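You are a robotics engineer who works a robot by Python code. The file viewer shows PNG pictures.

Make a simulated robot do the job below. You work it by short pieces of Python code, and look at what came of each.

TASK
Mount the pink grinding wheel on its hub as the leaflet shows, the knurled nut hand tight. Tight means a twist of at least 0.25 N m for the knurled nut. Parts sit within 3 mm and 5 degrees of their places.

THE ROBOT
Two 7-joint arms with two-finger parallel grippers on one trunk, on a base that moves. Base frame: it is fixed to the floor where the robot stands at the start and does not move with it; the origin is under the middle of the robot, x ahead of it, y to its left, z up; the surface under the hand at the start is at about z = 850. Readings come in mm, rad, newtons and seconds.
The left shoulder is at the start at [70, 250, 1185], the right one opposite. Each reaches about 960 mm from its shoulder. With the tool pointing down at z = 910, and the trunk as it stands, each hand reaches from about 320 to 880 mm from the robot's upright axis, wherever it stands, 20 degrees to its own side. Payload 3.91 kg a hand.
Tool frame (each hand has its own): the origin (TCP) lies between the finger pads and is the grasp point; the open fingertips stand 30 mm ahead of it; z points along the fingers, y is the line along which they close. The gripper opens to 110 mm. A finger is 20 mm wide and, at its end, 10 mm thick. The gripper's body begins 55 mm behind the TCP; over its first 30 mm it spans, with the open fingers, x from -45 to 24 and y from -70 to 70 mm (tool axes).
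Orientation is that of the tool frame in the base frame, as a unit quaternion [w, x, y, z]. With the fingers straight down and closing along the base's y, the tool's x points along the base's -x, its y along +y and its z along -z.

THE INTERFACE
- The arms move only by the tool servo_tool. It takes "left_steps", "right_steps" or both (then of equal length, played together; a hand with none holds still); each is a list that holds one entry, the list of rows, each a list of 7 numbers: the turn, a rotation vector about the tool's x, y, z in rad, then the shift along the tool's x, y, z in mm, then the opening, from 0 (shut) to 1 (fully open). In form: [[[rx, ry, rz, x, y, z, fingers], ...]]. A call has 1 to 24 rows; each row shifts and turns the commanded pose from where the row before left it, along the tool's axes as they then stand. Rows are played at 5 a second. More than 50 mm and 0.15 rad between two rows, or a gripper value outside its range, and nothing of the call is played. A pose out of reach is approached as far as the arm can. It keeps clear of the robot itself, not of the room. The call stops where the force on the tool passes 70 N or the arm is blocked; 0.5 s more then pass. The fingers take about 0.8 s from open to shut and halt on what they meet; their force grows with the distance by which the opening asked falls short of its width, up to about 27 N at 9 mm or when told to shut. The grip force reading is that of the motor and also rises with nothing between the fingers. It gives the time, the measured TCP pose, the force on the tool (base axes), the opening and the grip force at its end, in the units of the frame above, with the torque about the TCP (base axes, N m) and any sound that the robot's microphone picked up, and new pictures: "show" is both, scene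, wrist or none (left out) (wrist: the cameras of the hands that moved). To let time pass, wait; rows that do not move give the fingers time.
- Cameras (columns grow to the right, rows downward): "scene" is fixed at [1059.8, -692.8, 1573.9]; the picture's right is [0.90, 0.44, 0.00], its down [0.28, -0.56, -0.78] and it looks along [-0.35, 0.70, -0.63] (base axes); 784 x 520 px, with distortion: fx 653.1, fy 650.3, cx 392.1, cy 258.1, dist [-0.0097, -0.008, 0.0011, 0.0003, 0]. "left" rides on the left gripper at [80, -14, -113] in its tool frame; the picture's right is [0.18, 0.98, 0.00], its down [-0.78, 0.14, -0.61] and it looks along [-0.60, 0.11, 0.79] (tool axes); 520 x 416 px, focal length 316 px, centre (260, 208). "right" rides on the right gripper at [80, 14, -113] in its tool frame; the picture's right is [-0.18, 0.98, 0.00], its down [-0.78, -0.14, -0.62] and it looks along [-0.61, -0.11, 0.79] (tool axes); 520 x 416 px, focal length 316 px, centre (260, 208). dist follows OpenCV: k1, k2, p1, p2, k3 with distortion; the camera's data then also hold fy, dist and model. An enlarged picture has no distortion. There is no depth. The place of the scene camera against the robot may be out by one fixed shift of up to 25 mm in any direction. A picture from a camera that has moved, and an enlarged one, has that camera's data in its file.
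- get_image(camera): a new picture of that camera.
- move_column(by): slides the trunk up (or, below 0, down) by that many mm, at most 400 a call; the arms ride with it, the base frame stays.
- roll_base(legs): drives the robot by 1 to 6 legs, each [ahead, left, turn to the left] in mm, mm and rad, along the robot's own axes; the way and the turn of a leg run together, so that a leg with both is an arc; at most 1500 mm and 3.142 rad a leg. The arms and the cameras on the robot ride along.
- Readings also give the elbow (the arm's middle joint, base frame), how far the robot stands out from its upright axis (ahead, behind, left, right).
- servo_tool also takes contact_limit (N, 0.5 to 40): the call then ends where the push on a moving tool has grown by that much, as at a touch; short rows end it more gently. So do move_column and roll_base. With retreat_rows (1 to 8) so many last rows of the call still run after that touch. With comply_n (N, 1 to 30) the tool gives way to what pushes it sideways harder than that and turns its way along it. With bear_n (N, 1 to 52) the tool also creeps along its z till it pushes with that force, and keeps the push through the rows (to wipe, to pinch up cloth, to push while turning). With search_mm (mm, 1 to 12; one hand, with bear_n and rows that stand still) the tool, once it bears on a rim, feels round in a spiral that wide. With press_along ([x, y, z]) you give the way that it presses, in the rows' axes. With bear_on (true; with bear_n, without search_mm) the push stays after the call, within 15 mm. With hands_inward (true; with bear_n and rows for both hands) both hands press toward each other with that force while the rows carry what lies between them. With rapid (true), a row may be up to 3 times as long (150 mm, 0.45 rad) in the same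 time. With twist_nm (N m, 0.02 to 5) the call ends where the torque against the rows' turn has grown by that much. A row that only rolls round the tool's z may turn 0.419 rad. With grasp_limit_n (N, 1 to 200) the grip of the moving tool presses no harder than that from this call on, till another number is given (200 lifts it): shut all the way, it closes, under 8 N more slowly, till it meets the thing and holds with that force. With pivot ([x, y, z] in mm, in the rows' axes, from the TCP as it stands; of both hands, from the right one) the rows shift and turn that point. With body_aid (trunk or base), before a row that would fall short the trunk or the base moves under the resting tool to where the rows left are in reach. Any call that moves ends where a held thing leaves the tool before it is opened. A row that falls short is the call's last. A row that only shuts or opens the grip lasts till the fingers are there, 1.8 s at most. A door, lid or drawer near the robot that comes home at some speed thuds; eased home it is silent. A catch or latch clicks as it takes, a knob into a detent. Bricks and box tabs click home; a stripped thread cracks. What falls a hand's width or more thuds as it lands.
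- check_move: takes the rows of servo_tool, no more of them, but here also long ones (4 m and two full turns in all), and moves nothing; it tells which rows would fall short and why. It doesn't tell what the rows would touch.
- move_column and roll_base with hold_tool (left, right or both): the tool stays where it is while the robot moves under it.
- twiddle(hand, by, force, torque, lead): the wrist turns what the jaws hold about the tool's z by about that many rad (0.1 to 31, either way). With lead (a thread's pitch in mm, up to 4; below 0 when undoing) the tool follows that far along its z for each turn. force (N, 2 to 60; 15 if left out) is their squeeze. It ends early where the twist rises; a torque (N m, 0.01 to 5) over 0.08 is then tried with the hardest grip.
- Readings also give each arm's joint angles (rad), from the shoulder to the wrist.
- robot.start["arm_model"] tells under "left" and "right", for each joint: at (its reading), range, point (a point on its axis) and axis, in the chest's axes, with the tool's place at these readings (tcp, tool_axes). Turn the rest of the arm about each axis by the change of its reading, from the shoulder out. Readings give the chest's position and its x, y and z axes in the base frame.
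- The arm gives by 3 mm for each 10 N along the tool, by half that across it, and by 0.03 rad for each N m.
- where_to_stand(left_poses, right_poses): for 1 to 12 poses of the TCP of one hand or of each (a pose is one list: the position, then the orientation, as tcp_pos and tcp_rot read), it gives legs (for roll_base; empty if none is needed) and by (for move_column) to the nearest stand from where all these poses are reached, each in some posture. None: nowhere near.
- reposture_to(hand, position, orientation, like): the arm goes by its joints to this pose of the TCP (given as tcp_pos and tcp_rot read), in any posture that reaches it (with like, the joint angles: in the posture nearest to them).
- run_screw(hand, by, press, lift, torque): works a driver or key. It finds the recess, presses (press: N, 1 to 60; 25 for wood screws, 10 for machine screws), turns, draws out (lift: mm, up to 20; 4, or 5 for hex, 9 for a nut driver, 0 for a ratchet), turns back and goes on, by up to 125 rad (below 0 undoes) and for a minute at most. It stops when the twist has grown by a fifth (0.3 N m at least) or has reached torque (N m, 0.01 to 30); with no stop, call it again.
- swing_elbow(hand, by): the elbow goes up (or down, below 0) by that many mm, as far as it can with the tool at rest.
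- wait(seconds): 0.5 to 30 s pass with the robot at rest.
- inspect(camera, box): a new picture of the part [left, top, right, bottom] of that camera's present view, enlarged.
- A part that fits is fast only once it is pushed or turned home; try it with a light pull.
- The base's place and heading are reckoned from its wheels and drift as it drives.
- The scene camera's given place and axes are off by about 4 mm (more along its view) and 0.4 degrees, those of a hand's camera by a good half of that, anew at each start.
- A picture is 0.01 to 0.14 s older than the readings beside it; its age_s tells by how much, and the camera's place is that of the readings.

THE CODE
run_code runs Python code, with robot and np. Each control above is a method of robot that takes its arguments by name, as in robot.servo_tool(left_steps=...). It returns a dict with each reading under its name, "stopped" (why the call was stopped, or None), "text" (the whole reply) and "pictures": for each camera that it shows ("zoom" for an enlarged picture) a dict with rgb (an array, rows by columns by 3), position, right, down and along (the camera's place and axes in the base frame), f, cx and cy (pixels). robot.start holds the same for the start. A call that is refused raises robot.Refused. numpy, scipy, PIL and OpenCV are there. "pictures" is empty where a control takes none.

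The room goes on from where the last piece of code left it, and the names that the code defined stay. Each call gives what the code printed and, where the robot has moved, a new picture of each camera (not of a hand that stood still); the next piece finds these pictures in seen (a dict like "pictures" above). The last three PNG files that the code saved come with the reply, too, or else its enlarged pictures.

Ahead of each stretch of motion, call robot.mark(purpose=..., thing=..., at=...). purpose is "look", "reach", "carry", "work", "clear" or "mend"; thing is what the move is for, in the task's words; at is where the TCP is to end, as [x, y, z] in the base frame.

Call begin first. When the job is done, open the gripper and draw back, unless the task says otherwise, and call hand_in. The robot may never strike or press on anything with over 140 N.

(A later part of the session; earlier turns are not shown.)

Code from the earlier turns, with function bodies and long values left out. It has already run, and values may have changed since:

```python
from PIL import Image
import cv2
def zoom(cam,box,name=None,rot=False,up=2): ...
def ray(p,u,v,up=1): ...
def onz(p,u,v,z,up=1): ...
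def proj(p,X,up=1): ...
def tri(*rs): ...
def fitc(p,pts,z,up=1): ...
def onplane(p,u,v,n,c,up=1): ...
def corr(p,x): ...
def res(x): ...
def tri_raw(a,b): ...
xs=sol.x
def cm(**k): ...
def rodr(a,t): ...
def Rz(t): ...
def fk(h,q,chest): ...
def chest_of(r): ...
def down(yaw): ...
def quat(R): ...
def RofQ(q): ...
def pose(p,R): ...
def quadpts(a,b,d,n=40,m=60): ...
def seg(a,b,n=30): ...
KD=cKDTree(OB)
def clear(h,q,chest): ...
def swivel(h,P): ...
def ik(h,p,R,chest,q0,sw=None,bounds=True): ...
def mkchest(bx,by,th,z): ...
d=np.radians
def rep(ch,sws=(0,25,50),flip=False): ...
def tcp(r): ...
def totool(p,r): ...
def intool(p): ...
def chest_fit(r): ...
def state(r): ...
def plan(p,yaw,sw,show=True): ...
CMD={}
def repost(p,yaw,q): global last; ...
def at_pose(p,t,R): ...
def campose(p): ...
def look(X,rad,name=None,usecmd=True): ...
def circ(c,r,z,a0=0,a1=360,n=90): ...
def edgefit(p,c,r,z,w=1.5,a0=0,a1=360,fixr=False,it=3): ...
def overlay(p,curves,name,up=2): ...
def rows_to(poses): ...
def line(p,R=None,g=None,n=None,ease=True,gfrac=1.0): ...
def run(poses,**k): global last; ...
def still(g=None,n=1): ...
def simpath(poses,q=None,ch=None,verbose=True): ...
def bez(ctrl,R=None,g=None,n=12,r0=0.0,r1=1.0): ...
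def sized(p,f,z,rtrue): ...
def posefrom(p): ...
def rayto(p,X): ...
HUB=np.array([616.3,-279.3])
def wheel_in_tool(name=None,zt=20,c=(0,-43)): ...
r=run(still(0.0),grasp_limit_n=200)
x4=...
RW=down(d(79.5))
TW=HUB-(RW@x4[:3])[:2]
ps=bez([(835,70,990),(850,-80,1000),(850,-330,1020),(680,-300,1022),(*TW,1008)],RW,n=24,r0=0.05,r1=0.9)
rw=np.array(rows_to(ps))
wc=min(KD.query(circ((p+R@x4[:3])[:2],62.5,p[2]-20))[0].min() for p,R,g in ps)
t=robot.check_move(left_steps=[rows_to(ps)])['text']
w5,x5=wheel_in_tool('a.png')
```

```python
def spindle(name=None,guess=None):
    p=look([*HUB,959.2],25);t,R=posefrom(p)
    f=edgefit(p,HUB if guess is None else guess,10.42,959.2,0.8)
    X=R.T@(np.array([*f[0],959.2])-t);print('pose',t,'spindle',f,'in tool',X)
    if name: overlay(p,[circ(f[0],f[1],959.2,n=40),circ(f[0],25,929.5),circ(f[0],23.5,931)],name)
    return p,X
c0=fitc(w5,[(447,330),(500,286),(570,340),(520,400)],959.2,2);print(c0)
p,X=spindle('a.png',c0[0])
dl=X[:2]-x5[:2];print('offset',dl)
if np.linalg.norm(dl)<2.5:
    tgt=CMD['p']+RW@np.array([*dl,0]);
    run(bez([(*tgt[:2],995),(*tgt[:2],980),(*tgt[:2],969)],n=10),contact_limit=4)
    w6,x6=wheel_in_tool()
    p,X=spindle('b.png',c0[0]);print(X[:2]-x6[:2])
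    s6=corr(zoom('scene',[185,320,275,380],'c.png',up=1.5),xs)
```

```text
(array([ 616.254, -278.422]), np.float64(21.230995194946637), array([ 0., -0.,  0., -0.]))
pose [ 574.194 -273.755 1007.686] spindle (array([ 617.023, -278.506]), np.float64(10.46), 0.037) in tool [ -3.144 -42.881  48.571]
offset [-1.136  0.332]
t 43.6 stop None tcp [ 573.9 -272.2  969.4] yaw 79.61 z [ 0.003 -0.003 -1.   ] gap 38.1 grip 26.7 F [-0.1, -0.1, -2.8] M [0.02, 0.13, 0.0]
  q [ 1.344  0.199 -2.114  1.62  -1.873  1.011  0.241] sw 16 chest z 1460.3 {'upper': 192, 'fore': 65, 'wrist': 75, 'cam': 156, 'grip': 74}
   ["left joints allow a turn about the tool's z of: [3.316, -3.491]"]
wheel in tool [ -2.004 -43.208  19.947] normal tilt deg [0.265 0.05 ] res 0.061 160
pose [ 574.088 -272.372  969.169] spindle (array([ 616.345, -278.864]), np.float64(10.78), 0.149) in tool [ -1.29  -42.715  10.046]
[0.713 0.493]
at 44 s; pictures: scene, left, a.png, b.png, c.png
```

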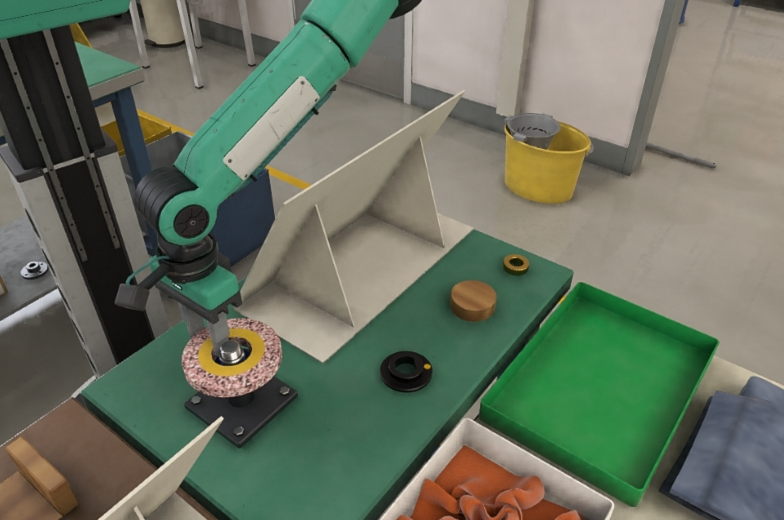

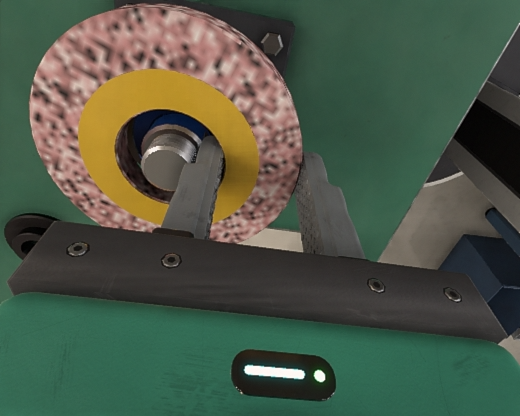

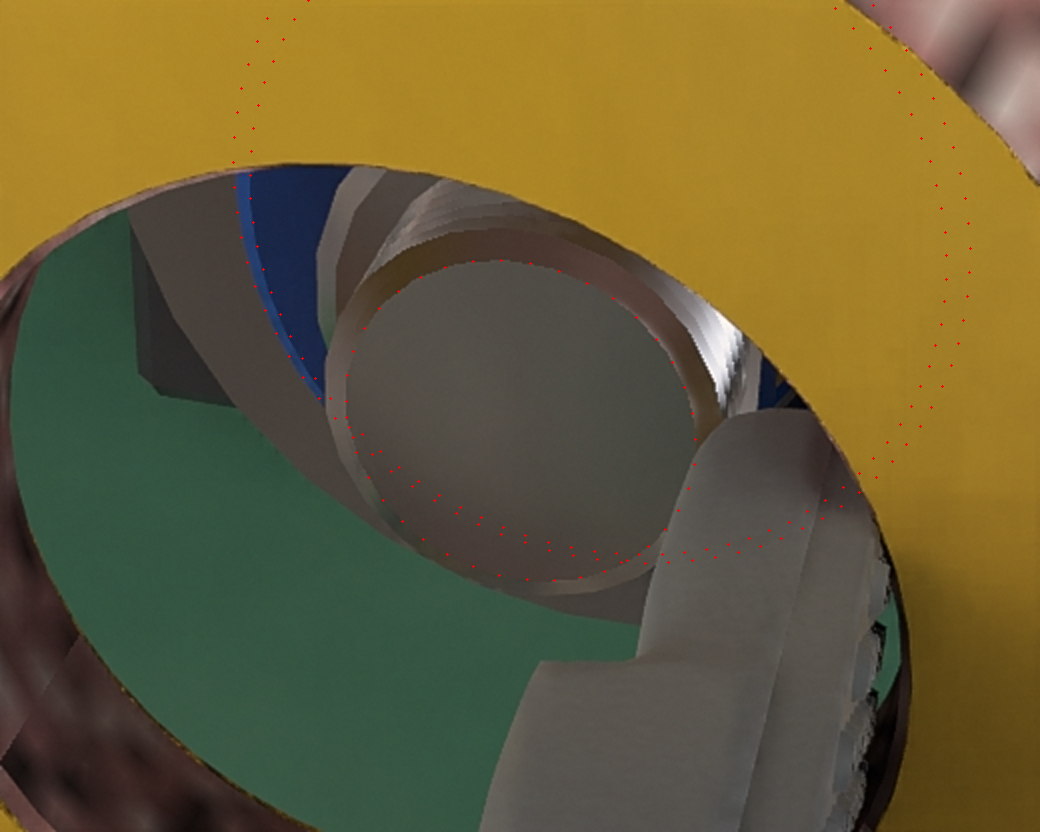

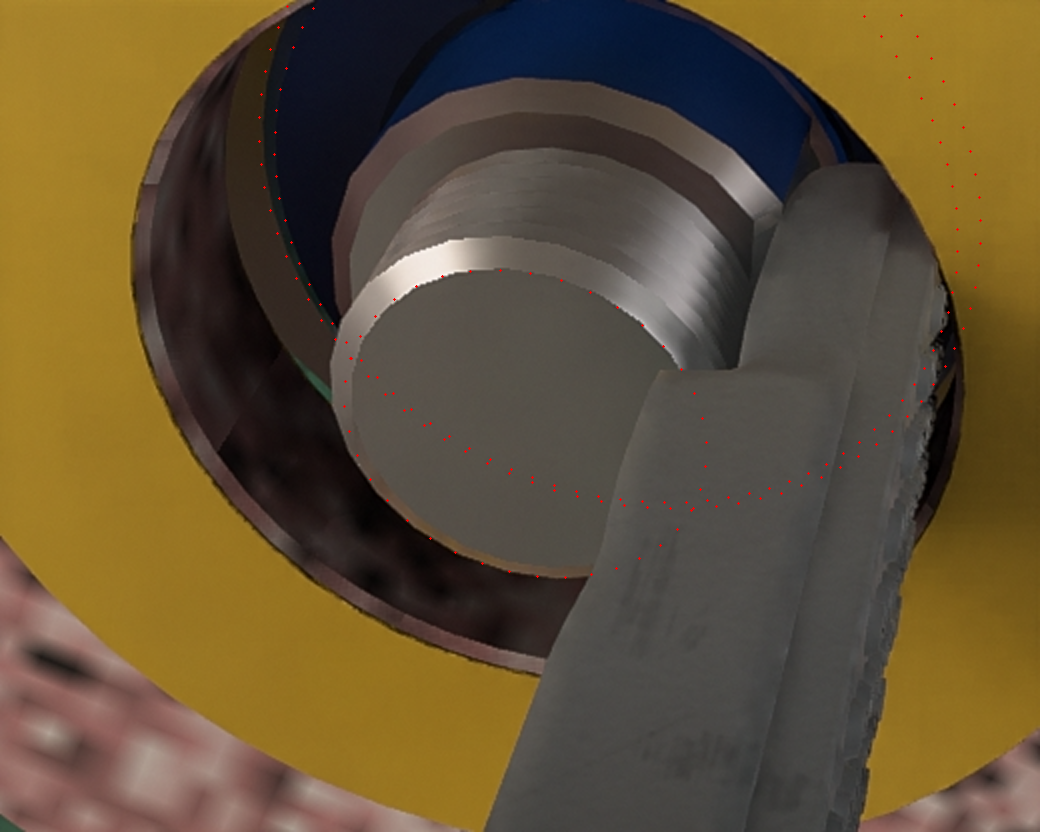

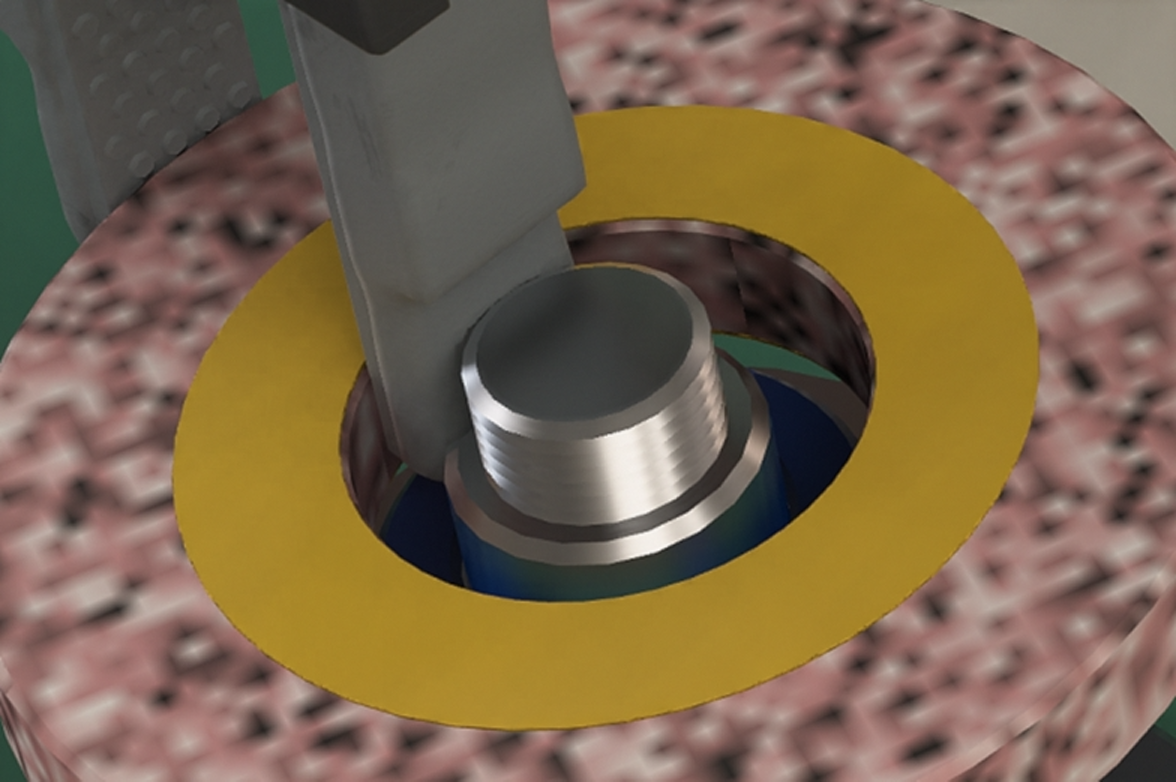

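```python
t,R=posefrom(p)
c=fitc(p,[(353,400),(500,269),(660,341),(560,567),(420,518),(390,305)],959.2,2);print(c)
X=R.T@(np.array([*c[0],959.2])-t);dl=X[:2]-x6[:2];print('hand cam offset (base)',R@np.array([*dl,0]))
a=fitc(s6,[(477,355),(600,267),(693,330),(570,420)],958.6,1.5);b=fitc(s6,[(173,480),(680,105),(1040,350),(540,730)],948.6,1.5);print(a,b,a[0]-b[0])
off=(R@np.array([*dl,0]))[:2]*0.6+0.4*(a[0]-b[0]);print(off)
if np.linalg.norm(off)<2:
    tg=CMD['p'][:2]+off
    run(bez([(*tg,968),(*tg,965),(*tg,959.5)],n=9),contact_limit=5)
    w7,x7=wheel_in_tool()
    p,X=spindle('b.png',c[0]);print(X[:2]-x7[:2])
    s7=corr(zoom('scene',[185,320,275,380],'c.png',up=1.5),xs)
```

```text
(array([ 616.12 , -279.267]), np.float64(20.866225665191052), array([-0.04, -0.02,  0.01, -0.01,  0.02,  0.04]))
hand cam offset (base) [-0.838 -1.015  0.   ]
(array([ 615.729, -279.408]), np.float64(20.726245634891193), array([ 0.06, -0.06,  0.06, -0.06])) (array([ 615.918, -278.147]), np.float64(84.19131362447625), array([ 0.07, -0.06,  0.07, -0.07])) [-0.189 -1.261]
[-0.579 -1.113]
t 45.7 stop stopped in row 8 (left hand): the force on the tool changed by as much as was asked; the commanded pose now lies on the row's line, as far along as the tool got tcp [ 572.3 -273.6  963.8] yaw 79.61 z [ 0.003 -0.003 -1.   ] gap 38.1 grip 26.9 F [-0.2, -1.4, -4.0] M [0.02, 0.14, 0.01]
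  q [ 1.333  0.194 -2.115  1.607 -1.88   1.007  0.241] sw 16 chest z 1460.2 {'upper': 188, 'fore': 62, 'wrist': 77, 'cam': 154, 'grip': 76}
   ["left joints allow a turn about the tool's z of: [3.316, -3.491]", "stopped in row 8 (left hand): the force on the tool changed by as much as was asked; the commanded pose now lies on the row's line, as far along as the tool got"]
wheel in tool [ -2.001 -43.205  19.934] normal tilt deg [0.251 0.079] res 0.065 160
pose [ 572.959 -273.211  963.866] spindle (array([ 616.438, -278.836]), np.float64(10.46), 0.089) in tool [ -2.34  -43.767   4.779]
[-0.34  -0.562]
at 46 s; pictures: scene, left, b.png, c.png
```

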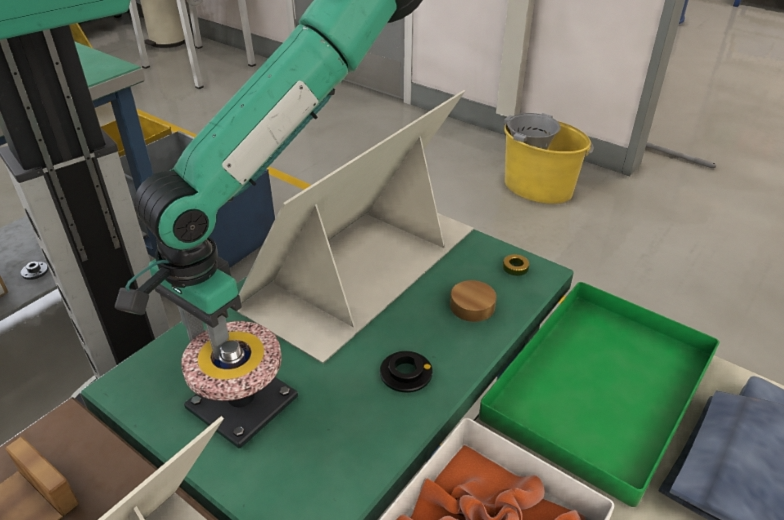

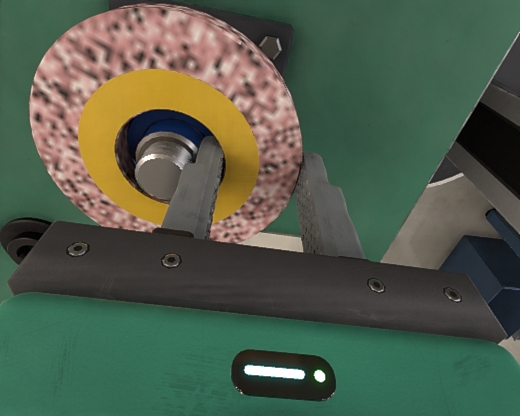

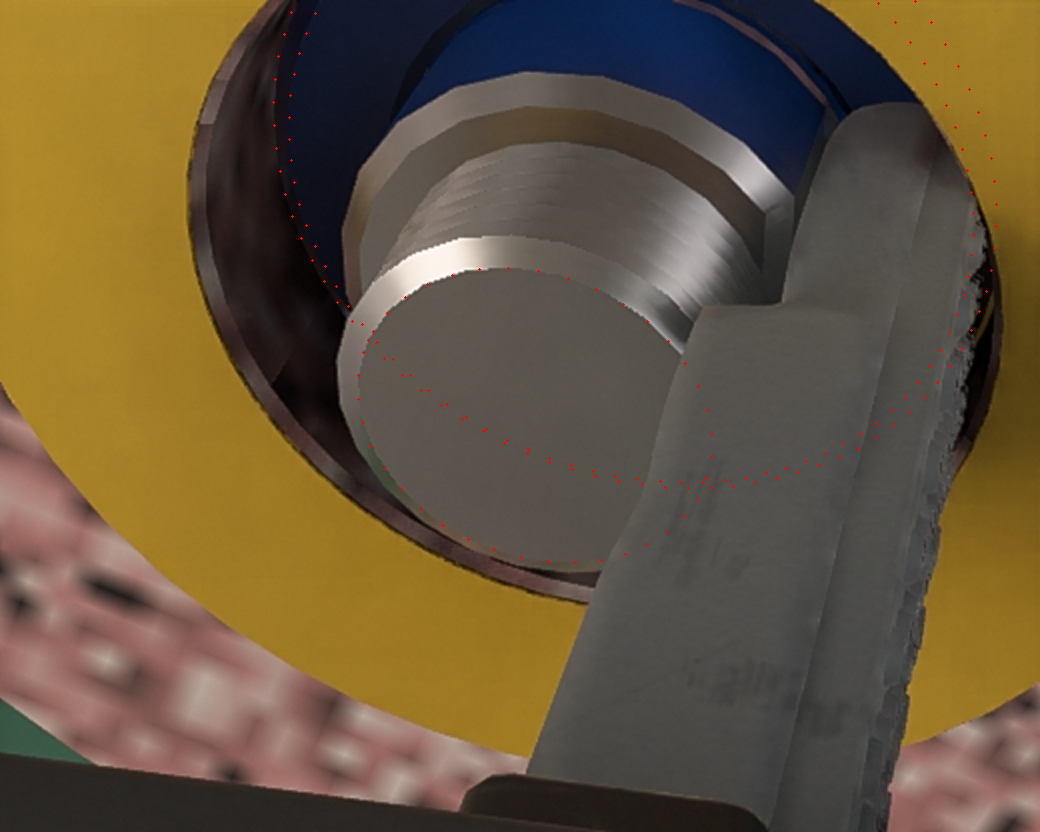

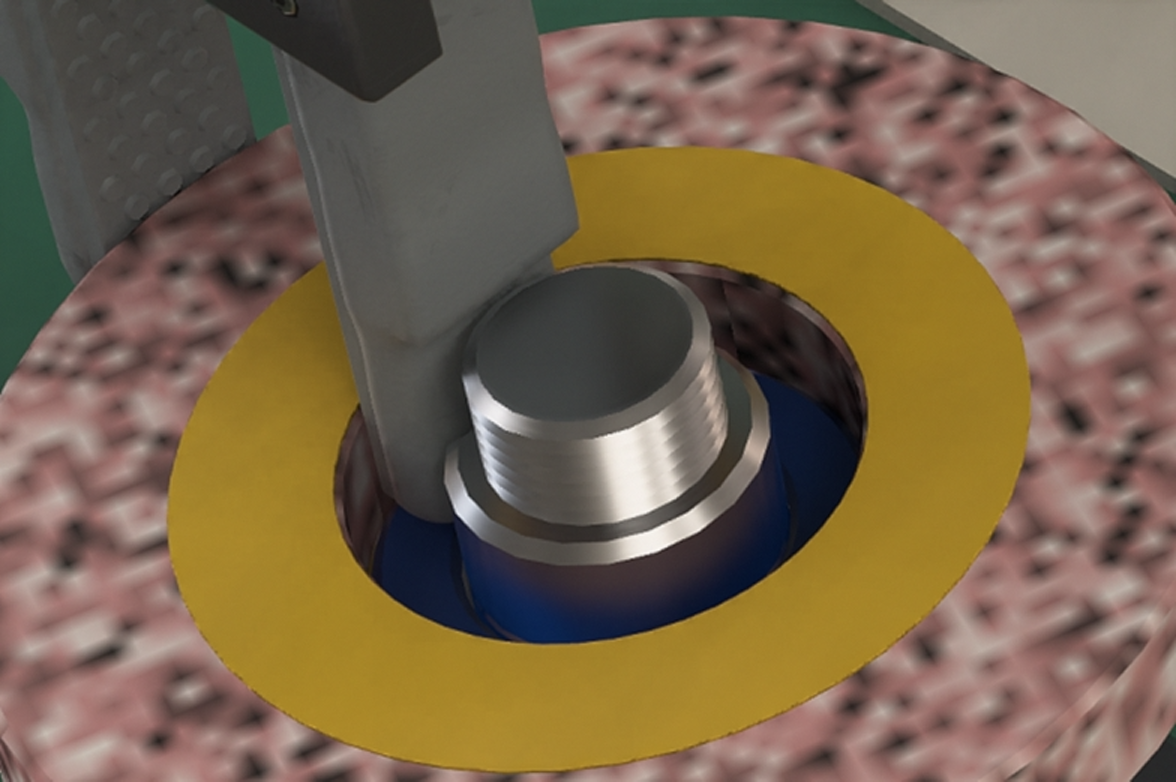

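```python
t,R=posefrom(p)
c=fitc(p,[(359,395),(508,268),(660,333),(400,298),(430,512),(560,562)],959.2,2);print(c)
X=R.T@(np.array([*c[0],959.2])-t);dl=X[:2]-x7[:2];print('hand cam offset (base)',R@np.array([*dl,0]))
b=fitc(s7,[(167,520),(670,146),(1031,390),(530,771)],943.4,1.5);print(b,a[0]-b[0])
off=(R@np.array([*dl,0]))[:2]*0.7+0.3*(a[0]-b[0]);print(off)
tg=CMD['p'][:2]+off*0.85;z=CMD['p'][2]
run([(np.array([*tg,z-dz]),CMD['R'],0.0) for dz in (0,0.7,1.5,2.3,3.1,3.8)],contact_limit=9)
w8,x8=wheel_in_tool()
p,X=spindle('b.png',c[0]);print(X[:2]-x8[:2])
s8=corr(zoom('scene',[185,320,275,380],'c.png',up=1.5),xs)
```

```text
(array([ 616.413, -278.913]), np.float64(20.847644346509572), array([-0.01, -0.03, -0.04,  0.1 , -0.11,  0.09]))
hand cam offset (base) [0.589 0.155 0.001]
(array([ 614.969, -279.362]), np.float64(84.09751898864177), array([ 0.1, -0.1,  0.1, -0.1])) [ 0.76  -0.045]
[0.641 0.095]
t 47.5 stop stopped in row 6 (left hand): the force on the tool changed by as much as was asked; the commanded pose now lies on the row's line, as far along as the tool got tcp [ 574.2 -273.9  963.3] yaw 79.61 z [ 0.  0. -1.] gap 38.1 grip 27.2 F [-0.5, 0.6, -3.5] M [0.03, 0.16, 0.04]
  q [ 1.333  0.194 -2.114  1.606 -1.876  1.007  0.237] sw 16 chest z 1460.2 {'upper': 187, 'fore': 61, 'wrist': 77, 'cam': 152, 'grip': 76}
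   ["left joints allow a turn about the tool's z of: [3.316, -3.491]", "stopped in row 6 (left hand): the force on the tool changed by as much as was asked; the commanded pose now lies on the row's line, as far along as the tool got"]
wheel in tool [ -1.999 -43.199  19.932] normal tilt deg [0.267 0.049] res 0.065 160
pose [ 574.638 -273.924  963.266] spindle (array([ 616.939, -279.292]), np.float64(10.71), 0.205) in tool [ -2.373 -42.572   4.087]
[-0.374  0.627]
at 48 s; pictures: scene, b.png, c.png
```

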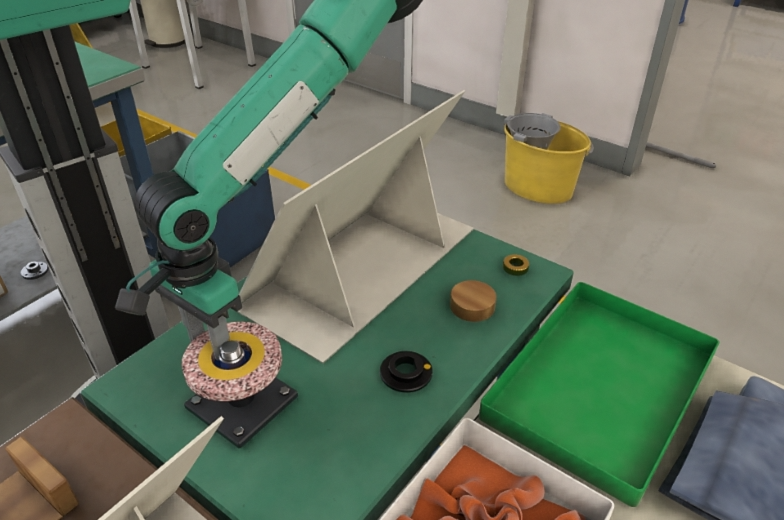

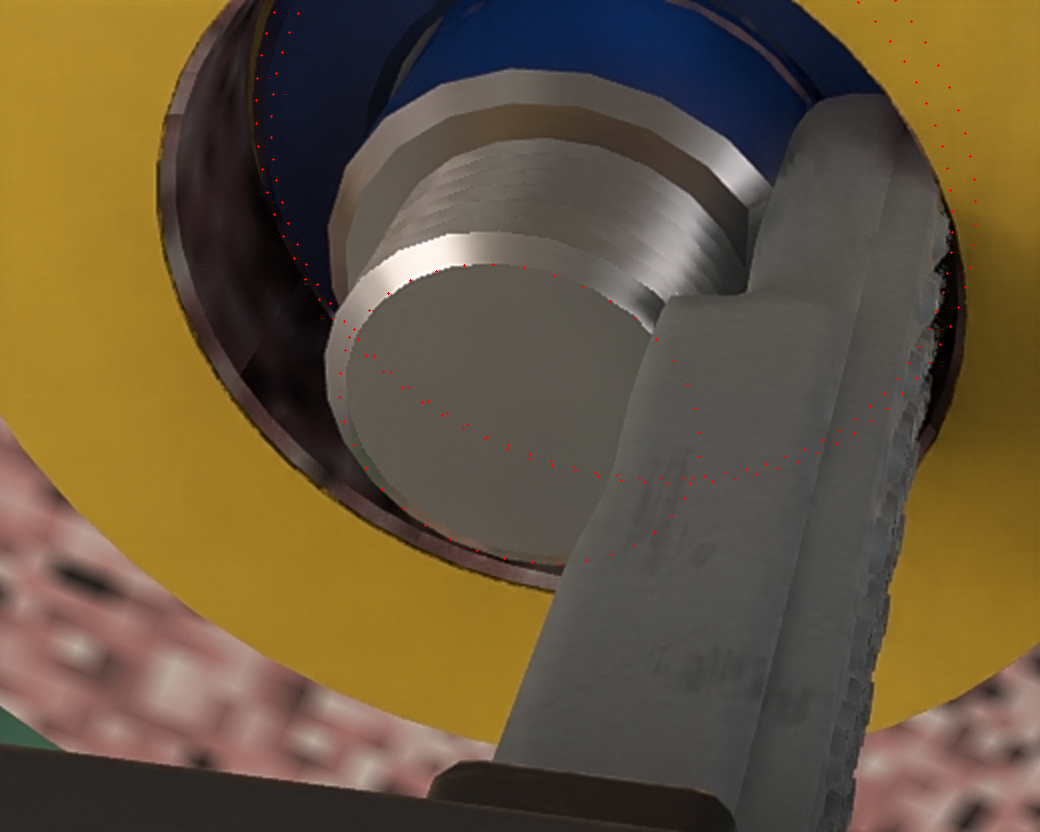

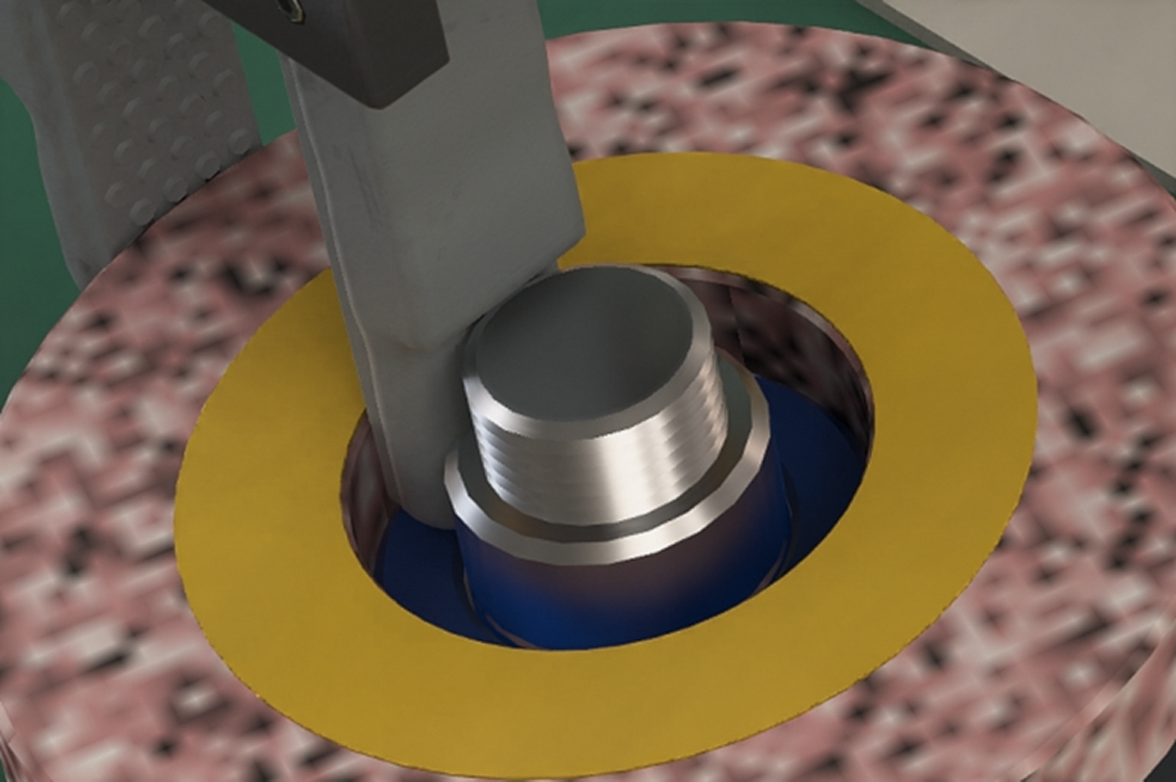

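```python
pp=CMD['p']+CMD['R']@np.array([-0.15,0.45,0])
run([(pp,CMD['R'],0.0),(pp,CMD['R'],42.3/110),(pp,CMD['R'],42.3/110)])
w9,x9=wheel_in_tool('a.png',zt=30)
s9=corr(zoom('scene',[170,320,300,406],'c.png',up=1.5),xs)
```

```text
t 48.6 stop None tcp [ 572.1 -273.5  964.4] yaw 79.61 z [ 0.  0. -1.] gap 41.9 grip 0.0 F [-1.9, 0.0, 0.9] M [0.02, -0.03, 0.01]
  q [ 1.332  0.194 -2.114  1.604 -1.876  1.007  0.236] sw 16 chest z 1461.0 {'upper': 189, 'fore': 63, 'wrist': 77, 'cam': 154, 'grip': 76}
   ["left joints allow a turn about the tool's z of: [3.316, -3.491]"]
wheel in tool [ -2.291 -43.314  31.503] normal tilt deg [0.054 0.075] res 0.066 160
at 49 s; pictures: scene, left, a.png, c.png
```

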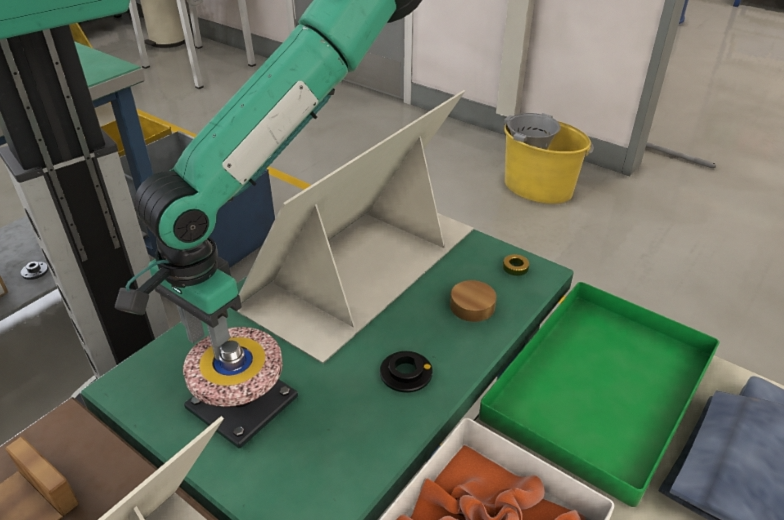

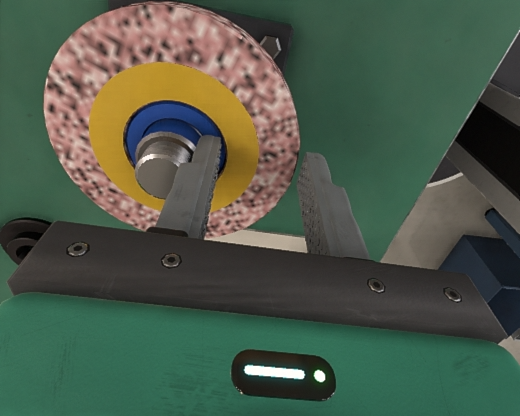

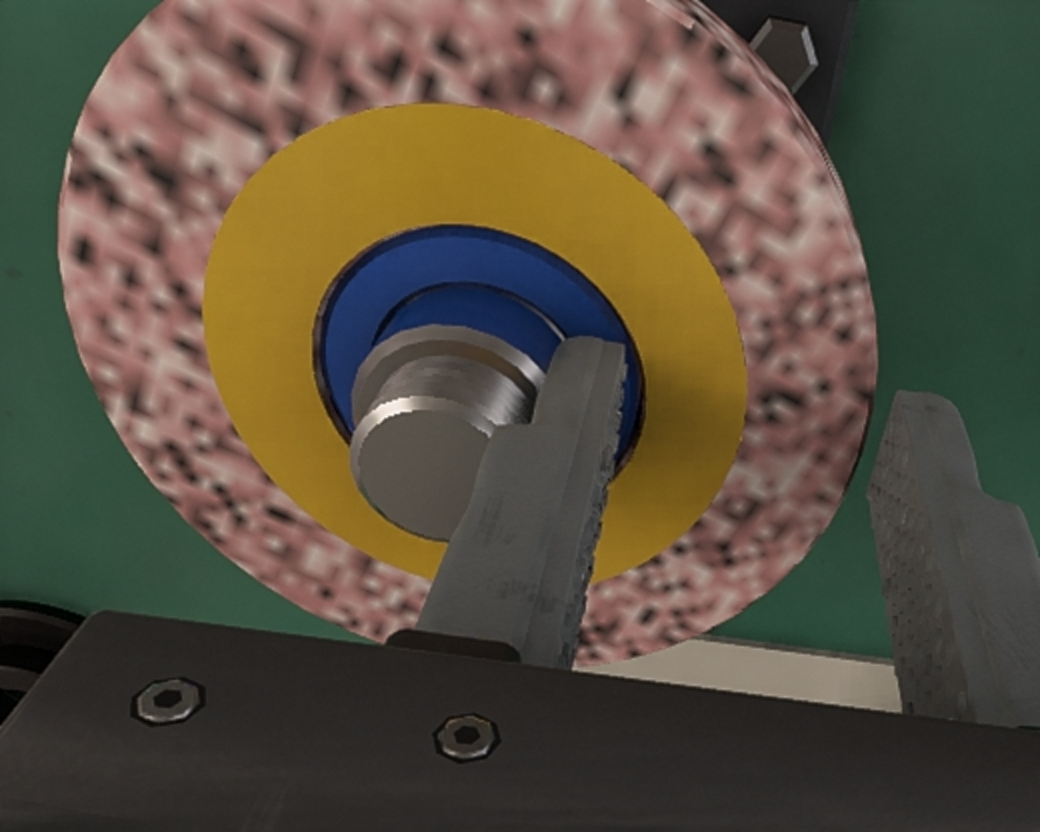

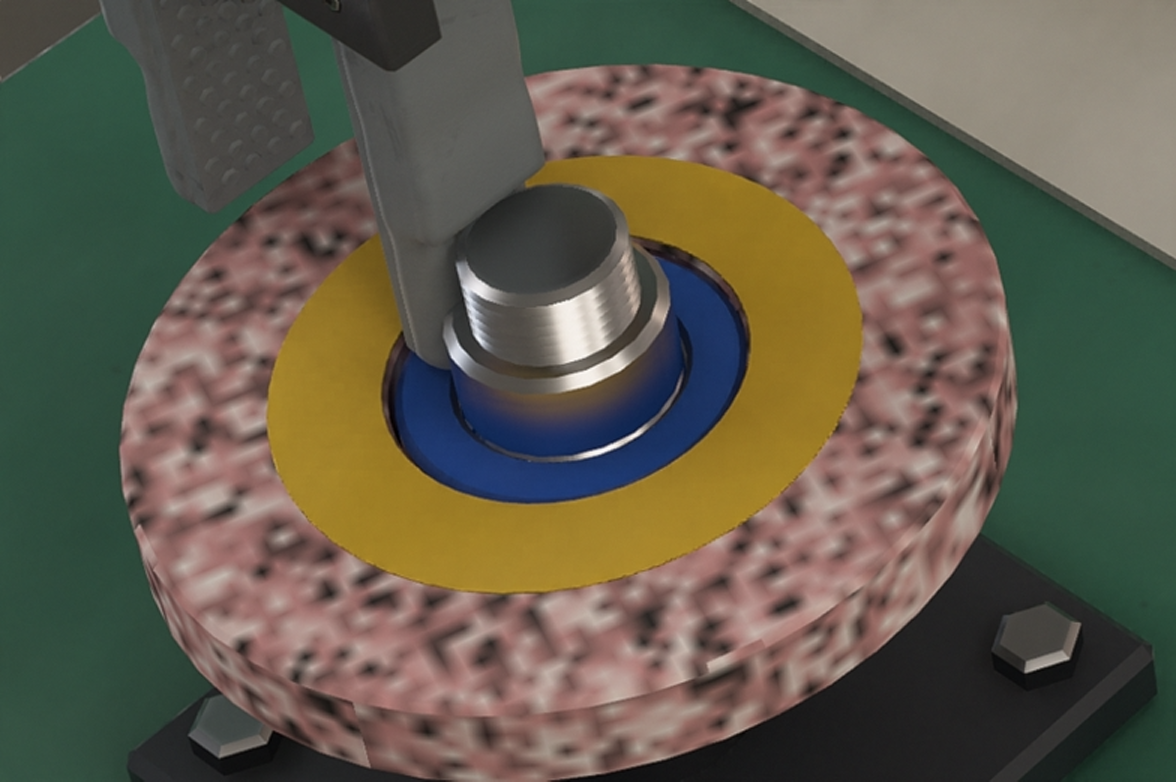

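```python
F=np.array([794,-128.]);p0=CMD['p']
ps=bez([(p0[0]-6,p0[1]+1,1030),(560,-275,1040),(800,-310,1030),(815,-190,990),(*F,928)],down(d(38)),n=21,r0=0.2,r1=0.95)
ps=[(p,R,(42.3+(74-42.3)*np.clip((i-5)/6,0,1))/110) for i,(p,R,g) in enumerate(ps)]
print(np.array([p for p,_,_ in ps]).round(1));rw=np.array(rows_to(ps));print(np.linalg.norm(rw[:,3:6],axis=1).max(),abs(rw[:,2]).max())
simpath(ps);
```

```text
[[ 573.6 -273.6  965.5]
 [ 573.  -273.6  971.4]
 [ 572.5 -273.5  980.1]
 [ 572.6 -273.7  990.2]
 [ 575.  -274.1 1000.4]
 [ 581.4 -274.8 1009.7]
 [ 593.6 -275.5 1017.1]
 [ 612.5 -275.8 1022. ]
 [ 637.8 -274.5 1024.1]
 [ 667.8 -270.8 1023.2]
 [ 699.9 -263.5 1019.3]
 [ 730.7 -252.2 1012.6]
 [ 757.2 -237.  1003.5]
 [ 777.4 -218.6  992.5]
 [ 790.6 -198.6  980.3]
 [ 797.4 -178.8  967.6]
 [ 799.4 -161.   955.4]
 [ 798.4 -146.6  944.5]
 [ 796.4 -136.2  935.8]
 [ 794.7 -130.1  930. ]
 [ 794.  -128.   928. ]]
33.469426210951866 0.05749180488957684
sim [ 1.295  0.497 -2.086  1.259 -1.631  0.886 -1.208] sw 24 {'upper': 184, 'fore': 63, 'wrist': 68, 'cam': 93, 'grip': 50} 0.0
at 49 s; pictures: none, as the robot has not moved
```

```python
robot.mark(purpose='reach',thing='black outer flange',at=[*F,887])
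run(ps)
f1=look([*F,860],42,'a.png')
print(posefrom(f1)[0])
im=np.clip((f1['rgb']/255.)**0.55*255,0,255).astype(np.uint8);Image.fromarray(cv2.resize(im,None,fx=2,fy=2,interpolation=cv2.INTER_CUBIC)).save('a.png')
```

```text
t 53.2 stop None tcp [ 795.1 -127.7  927.6] yaw 37.81 z [ 0.003 -0.001 -1.   ] gap 74.5 grip 0.1 F [-0.7, -0.1, 0.0] M [0.0, -0.01, 0.0]
  q [ 1.297  0.503 -2.08   1.271 -1.646  0.888 -1.199] sw 24 chest z 1461.1 {'upper': 182, 'fore': 82, 'wrist': 100, 'cam': 93, 'grip': 79}
   ["left joints allow a turn about the tool's z of: [1.745, -4.189]"]
[ 795.258 -127.775  927.901]
at 53 s; pictures: scene, left, a.png
```

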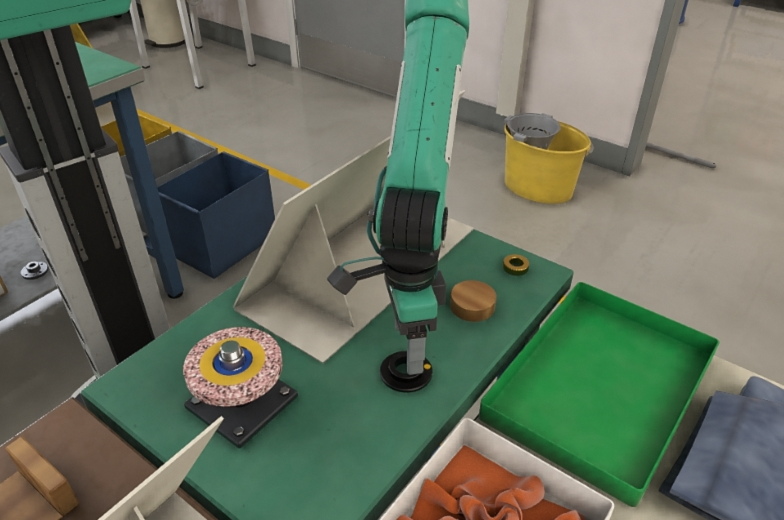

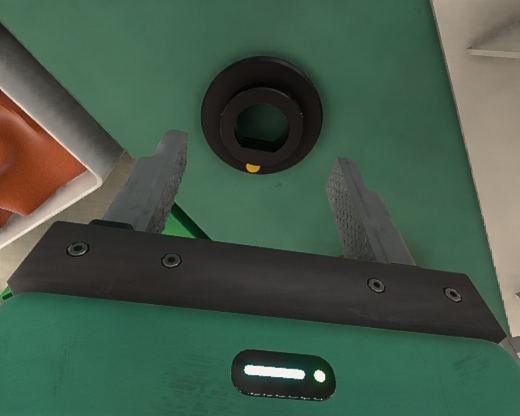

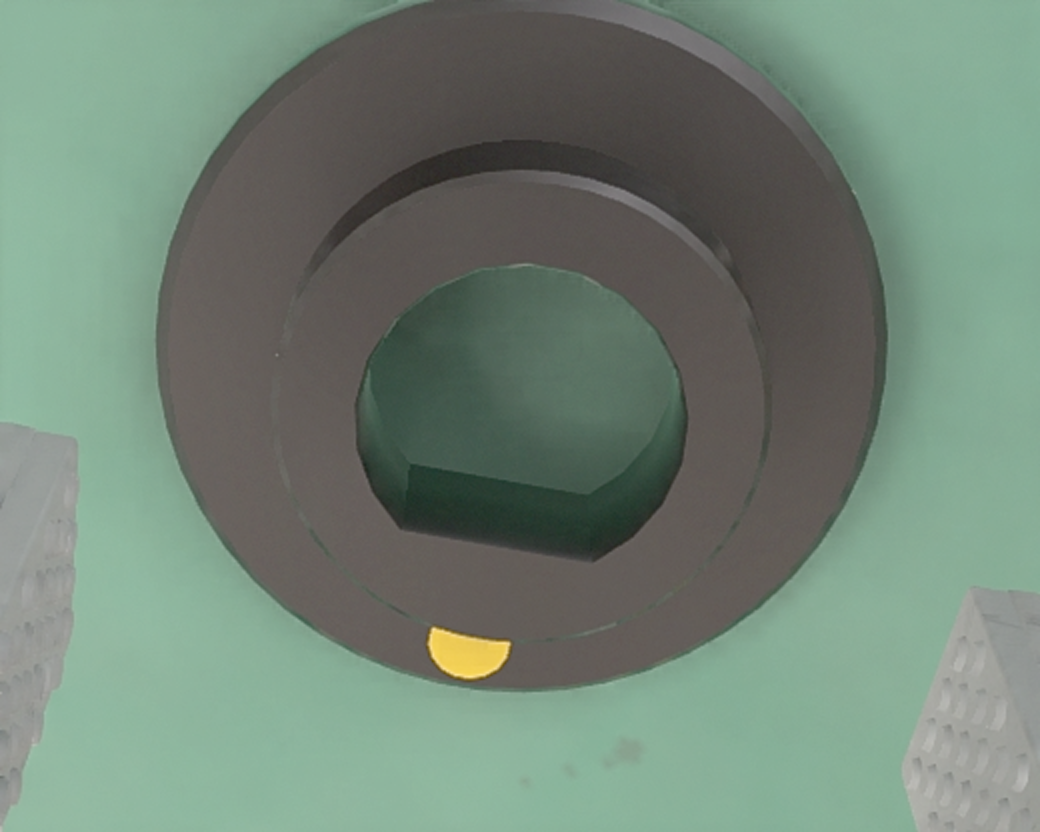

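```python
fo=edgefit(f1,F,38,853,2,-60,135);print(fo,sized(f1,fo,853,37.97))
c=fitc(f1,[(273,400),(521,170),(771,410),(545,641),(335,563),(700,233)],863,2);print(c,sized(f1,(c[0],c[1]/2),863,24.98))
for z in (854,855,856): print(z,fitc(f1,[(521,140),(345,214),(400,170),(690,202),(620,160)],z,2)[:2], np.linalg.norm(onz(f1,521,140,z,2)[:2]-c[0]))
for z,A,B in((864,(401,528),(595,562)),(849.5,(411,464),(589,495))):
    a,b=onz(f1,*A,z,2),onz(f1,*B,z,2);t=(b-a)[:2];print(a,b,np.degrees(np.arctan2(t[1],t[0]))-90,np.linalg.norm((a+b)[:2]/2-c[0]))
print(fitc(f1,[(355,412),(521,263),(689,420),(401,528),(595,562)],864,2))
```

```text
(array([ 793.519, -128.879]), np.float64(37.79), 0.033) [ 793.77  -128.595  852.105]
(array([ 793.58 , -128.613]), np.float64(49.91838488526326), array([-0.08, -0.11, -0.24,  0.06,  0.06,  0.3 ])) [ 793.624 -128.563  862.852]
854 (array([ 793.869, -128.321]), np.float64(50.60325125805593)) 24.87575864293066
855 (array([ 793.586, -128.643]), np.float64(50.33242392716207)) 25.16920611586133
856 (array([ 793.303, -128.965]), np.float64(50.061596596344714)) 25.462653607383846
[ 810.183 -128.821  864.   ] [ 797.816 -112.506  864.   ] 37.165286114261065 13.105670468255411
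[ 809.698 -128.746  849.5  ] [ 797.629 -113.004  849.5  ] 37.47803219792601 12.710266041099937
(array([ 793.633, -128.636]), np.float64(33.2172377417895), array([ 0.03,  0.01, -0.04, -0.06,  0.05]))
at 53 s; pictures: none, as the robot has not moved
```

```python
F=np.array([793.65,-128.6]);CMD['p']=CMD['p']+[1.0,0.1,-0.1]
run(line((*F,886.3),n=7),contact_limit=6)
f2=look([*F,860],48)
print(posefrom(f2)[0]);fo=edgefit(f2,F,38,852.5,2,-20,95);print(fo)
def bright(p,name,g=0.55):
    im=np.clip((p['rgb']/255.)**g*255,0,255).astype(np.uint8);Image.fromarray(cv2.resize(im,None,fx=2,fy=2,interpolation=cv2.INTER_CUBIC)).save(name)
bright(f2,'a.png')
```

```text
t 55.5 stop None tcp [ 791.9 -128.8  885. ] yaw 37.81 z [ 0.003 -0.001 -1.   ] gap 74.5 grip 0.1 F [-0.8, -0.5, -0.2] M [0.01, 0.04, 0.0]
  q [ 1.222  0.449 -2.089  1.159 -1.635  0.834 -1.237] sw 25 chest z 1460.7 {'upper': 155, 'fore': 59, 'wrist': 101, 'cam': 112, 'grip': 66}
   ["left joints allow a turn about the tool's z of: [1.745, -4.189]"]
[ 793.103 -128.684  885.079]
(array([ 793.288, -129.205]), np.float64(38.12), 0.069)
at 56 s; pictures: scene, left, a.png
```

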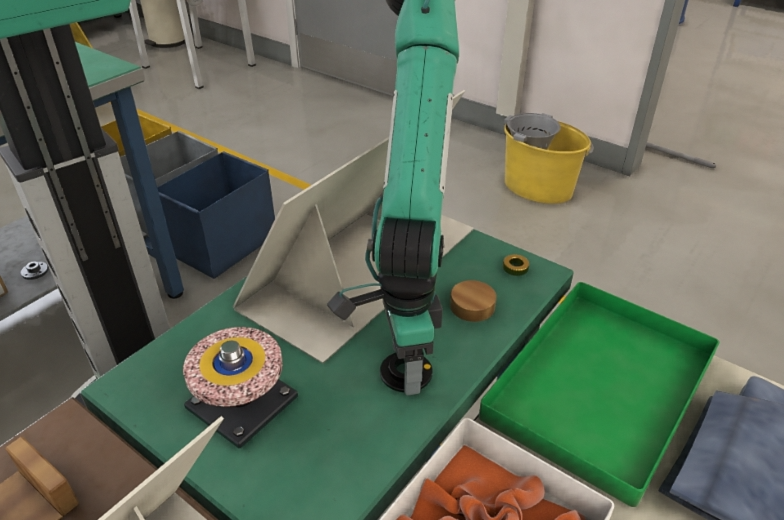

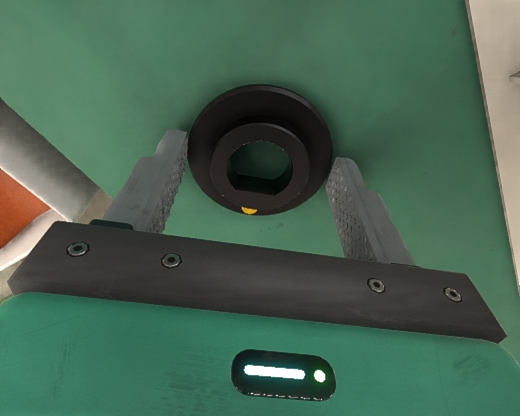

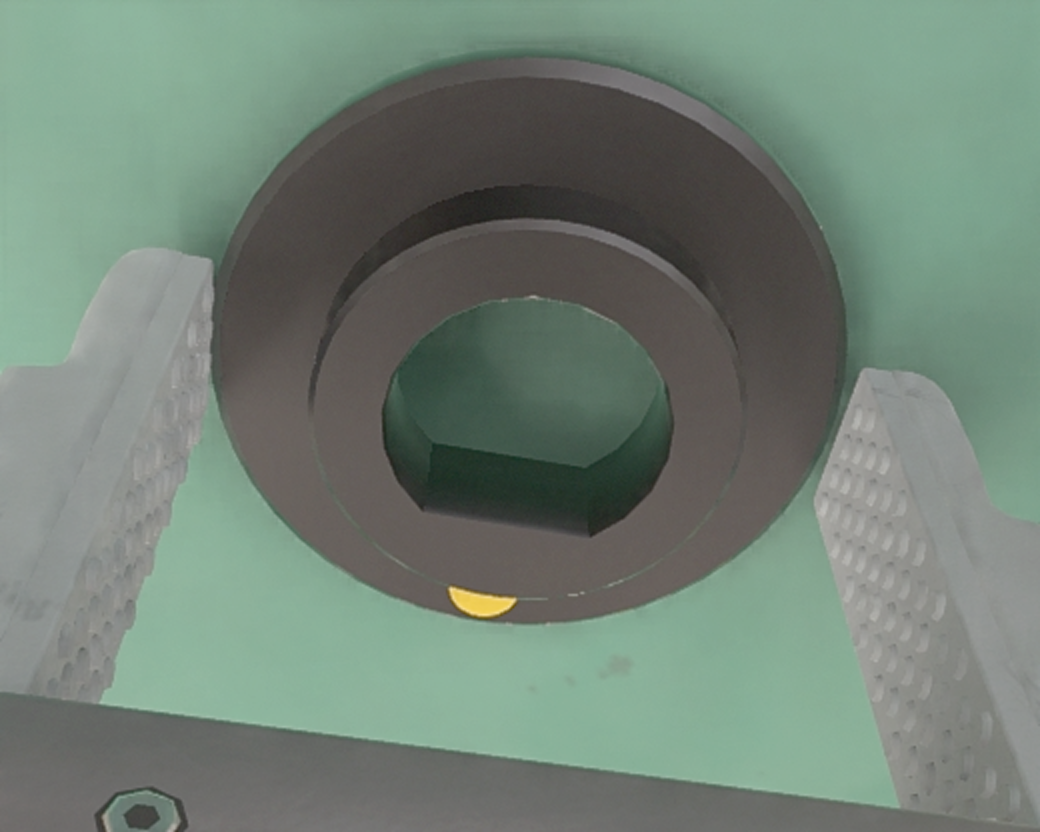

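```python
pp=CMD['p']+[0,0,1.3]
r=run([(pp,CMD['R'],74/110),(pp,CMD['R'],0.0)],grasp_limit_n=24)
f3=look([*F,860],48);bright(f3,'a.png')
RF=down(d(170))
ps=bez([(796,-130,990),(815,-190,1010),(760,-310,1025),(660,-285,1022),(*HUB,1008)],RF,n=24,r0=0.05,r1=1.0)
print(np.array([p for p,_,_ in ps]).round()[::2]);rw=np.array(rows_to(ps));print(np.linalg.norm(rw[:,3:6],axis=1).max(),abs(rw[:,2]).max())
simpath(ps);print(robot.check_move(left_steps=[rows_to(ps)])['text'])
```

```text
t 56.6 stop None tcp [ 791.4 -128.5  888.1] yaw 37.81 z [-0.001  0.002 -1.   ] gap 48.6 grip 23.4 F [-0.9, 0.4, 0.3] M [0.0, -0.01, 0.02]
  q [ 1.223  0.45  -2.089  1.162 -1.634  0.84  -1.239] sw 25 chest z 1460.7 {'upper': 158, 'fore': 61, 'wrist': 102, 'cam': 110, 'grip': 66}
   ["left joints allow a turn about the tool's z of: [1.745, -4.189]"]
[[ 794. -129.  890.]
 [ 794. -130.  908.]
 [ 796. -137.  936.]
 [ 796. -153.  964.]
 [ 791. -181.  987.]
 [ 776. -216. 1004.]
 [ 749. -250. 1014.]
 [ 713. -272. 1018.]
 [ 677. -282. 1017.]
 [ 647. -283. 1014.]
 [ 627. -281. 1011.]
 [ 617. -279. 1008.]]
21.987035877297902 0.12625229638784524
sim [ 1.369  0.251 -2.016  1.582 -1.797  1.088  1.68 ] sw 14 {'upper': 158, 'fore': 63, 'wrist': 74, 'cam': 92, 'grip': 46} 0.0
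every row is in reach
at 57 s; pictures: scene, left, a.png
```

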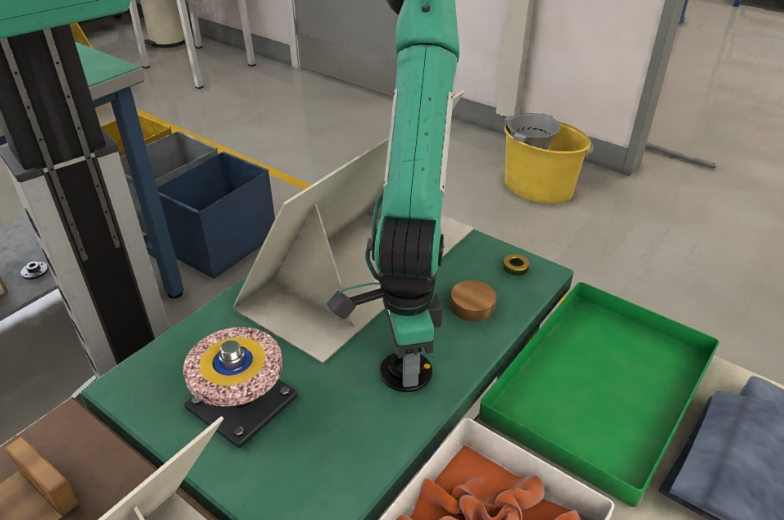

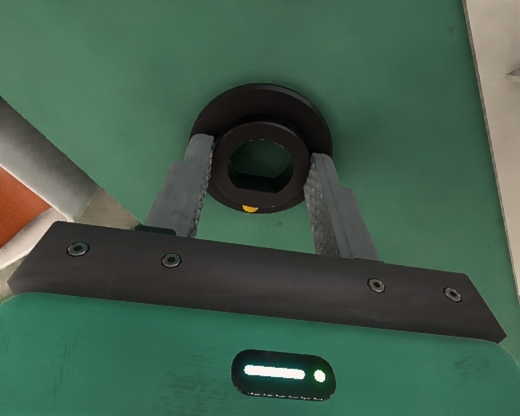

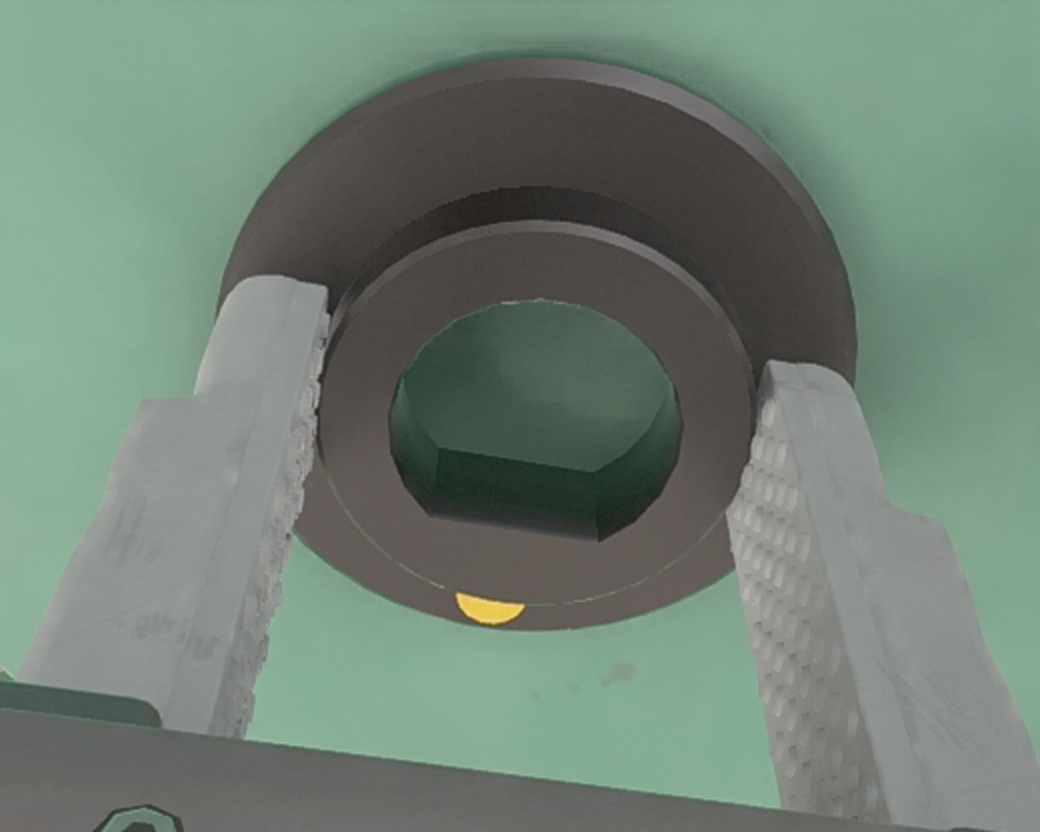

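```python
robot.mark(purpose='carry',thing='black outer flange',at=[*HUB,970])
run(ps)
f4=look(CMD['p']+[0,0,-32],55);bright(f4,'a.png',0.7)
s4=corr(zoom('scene',[175,305,295,385],'b.png',up=1.5),xs)
```

```text
t 61.9 stop None tcp [ 613.1 -279.2 1008.8] yaw 169.67 z [-0.    -0.002 -1.   ] gap 48.6 grip 24.1 F [-0.6, -0.3, -2.4] M [0.04, 0.03, 0.0]
  q [ 1.384  0.246 -2.033  1.595 -1.798  1.075  1.693] sw 15 chest z 1461.1 {'upper': 210, 'fore': 89, 'wrist': 74, 'cam': 106, 'grip': 51}
   ["left joints allow a turn about the tool's z of: [4.712, -1.396]"]
at 62 s; pictures: scene, left, a.png, b.png
```

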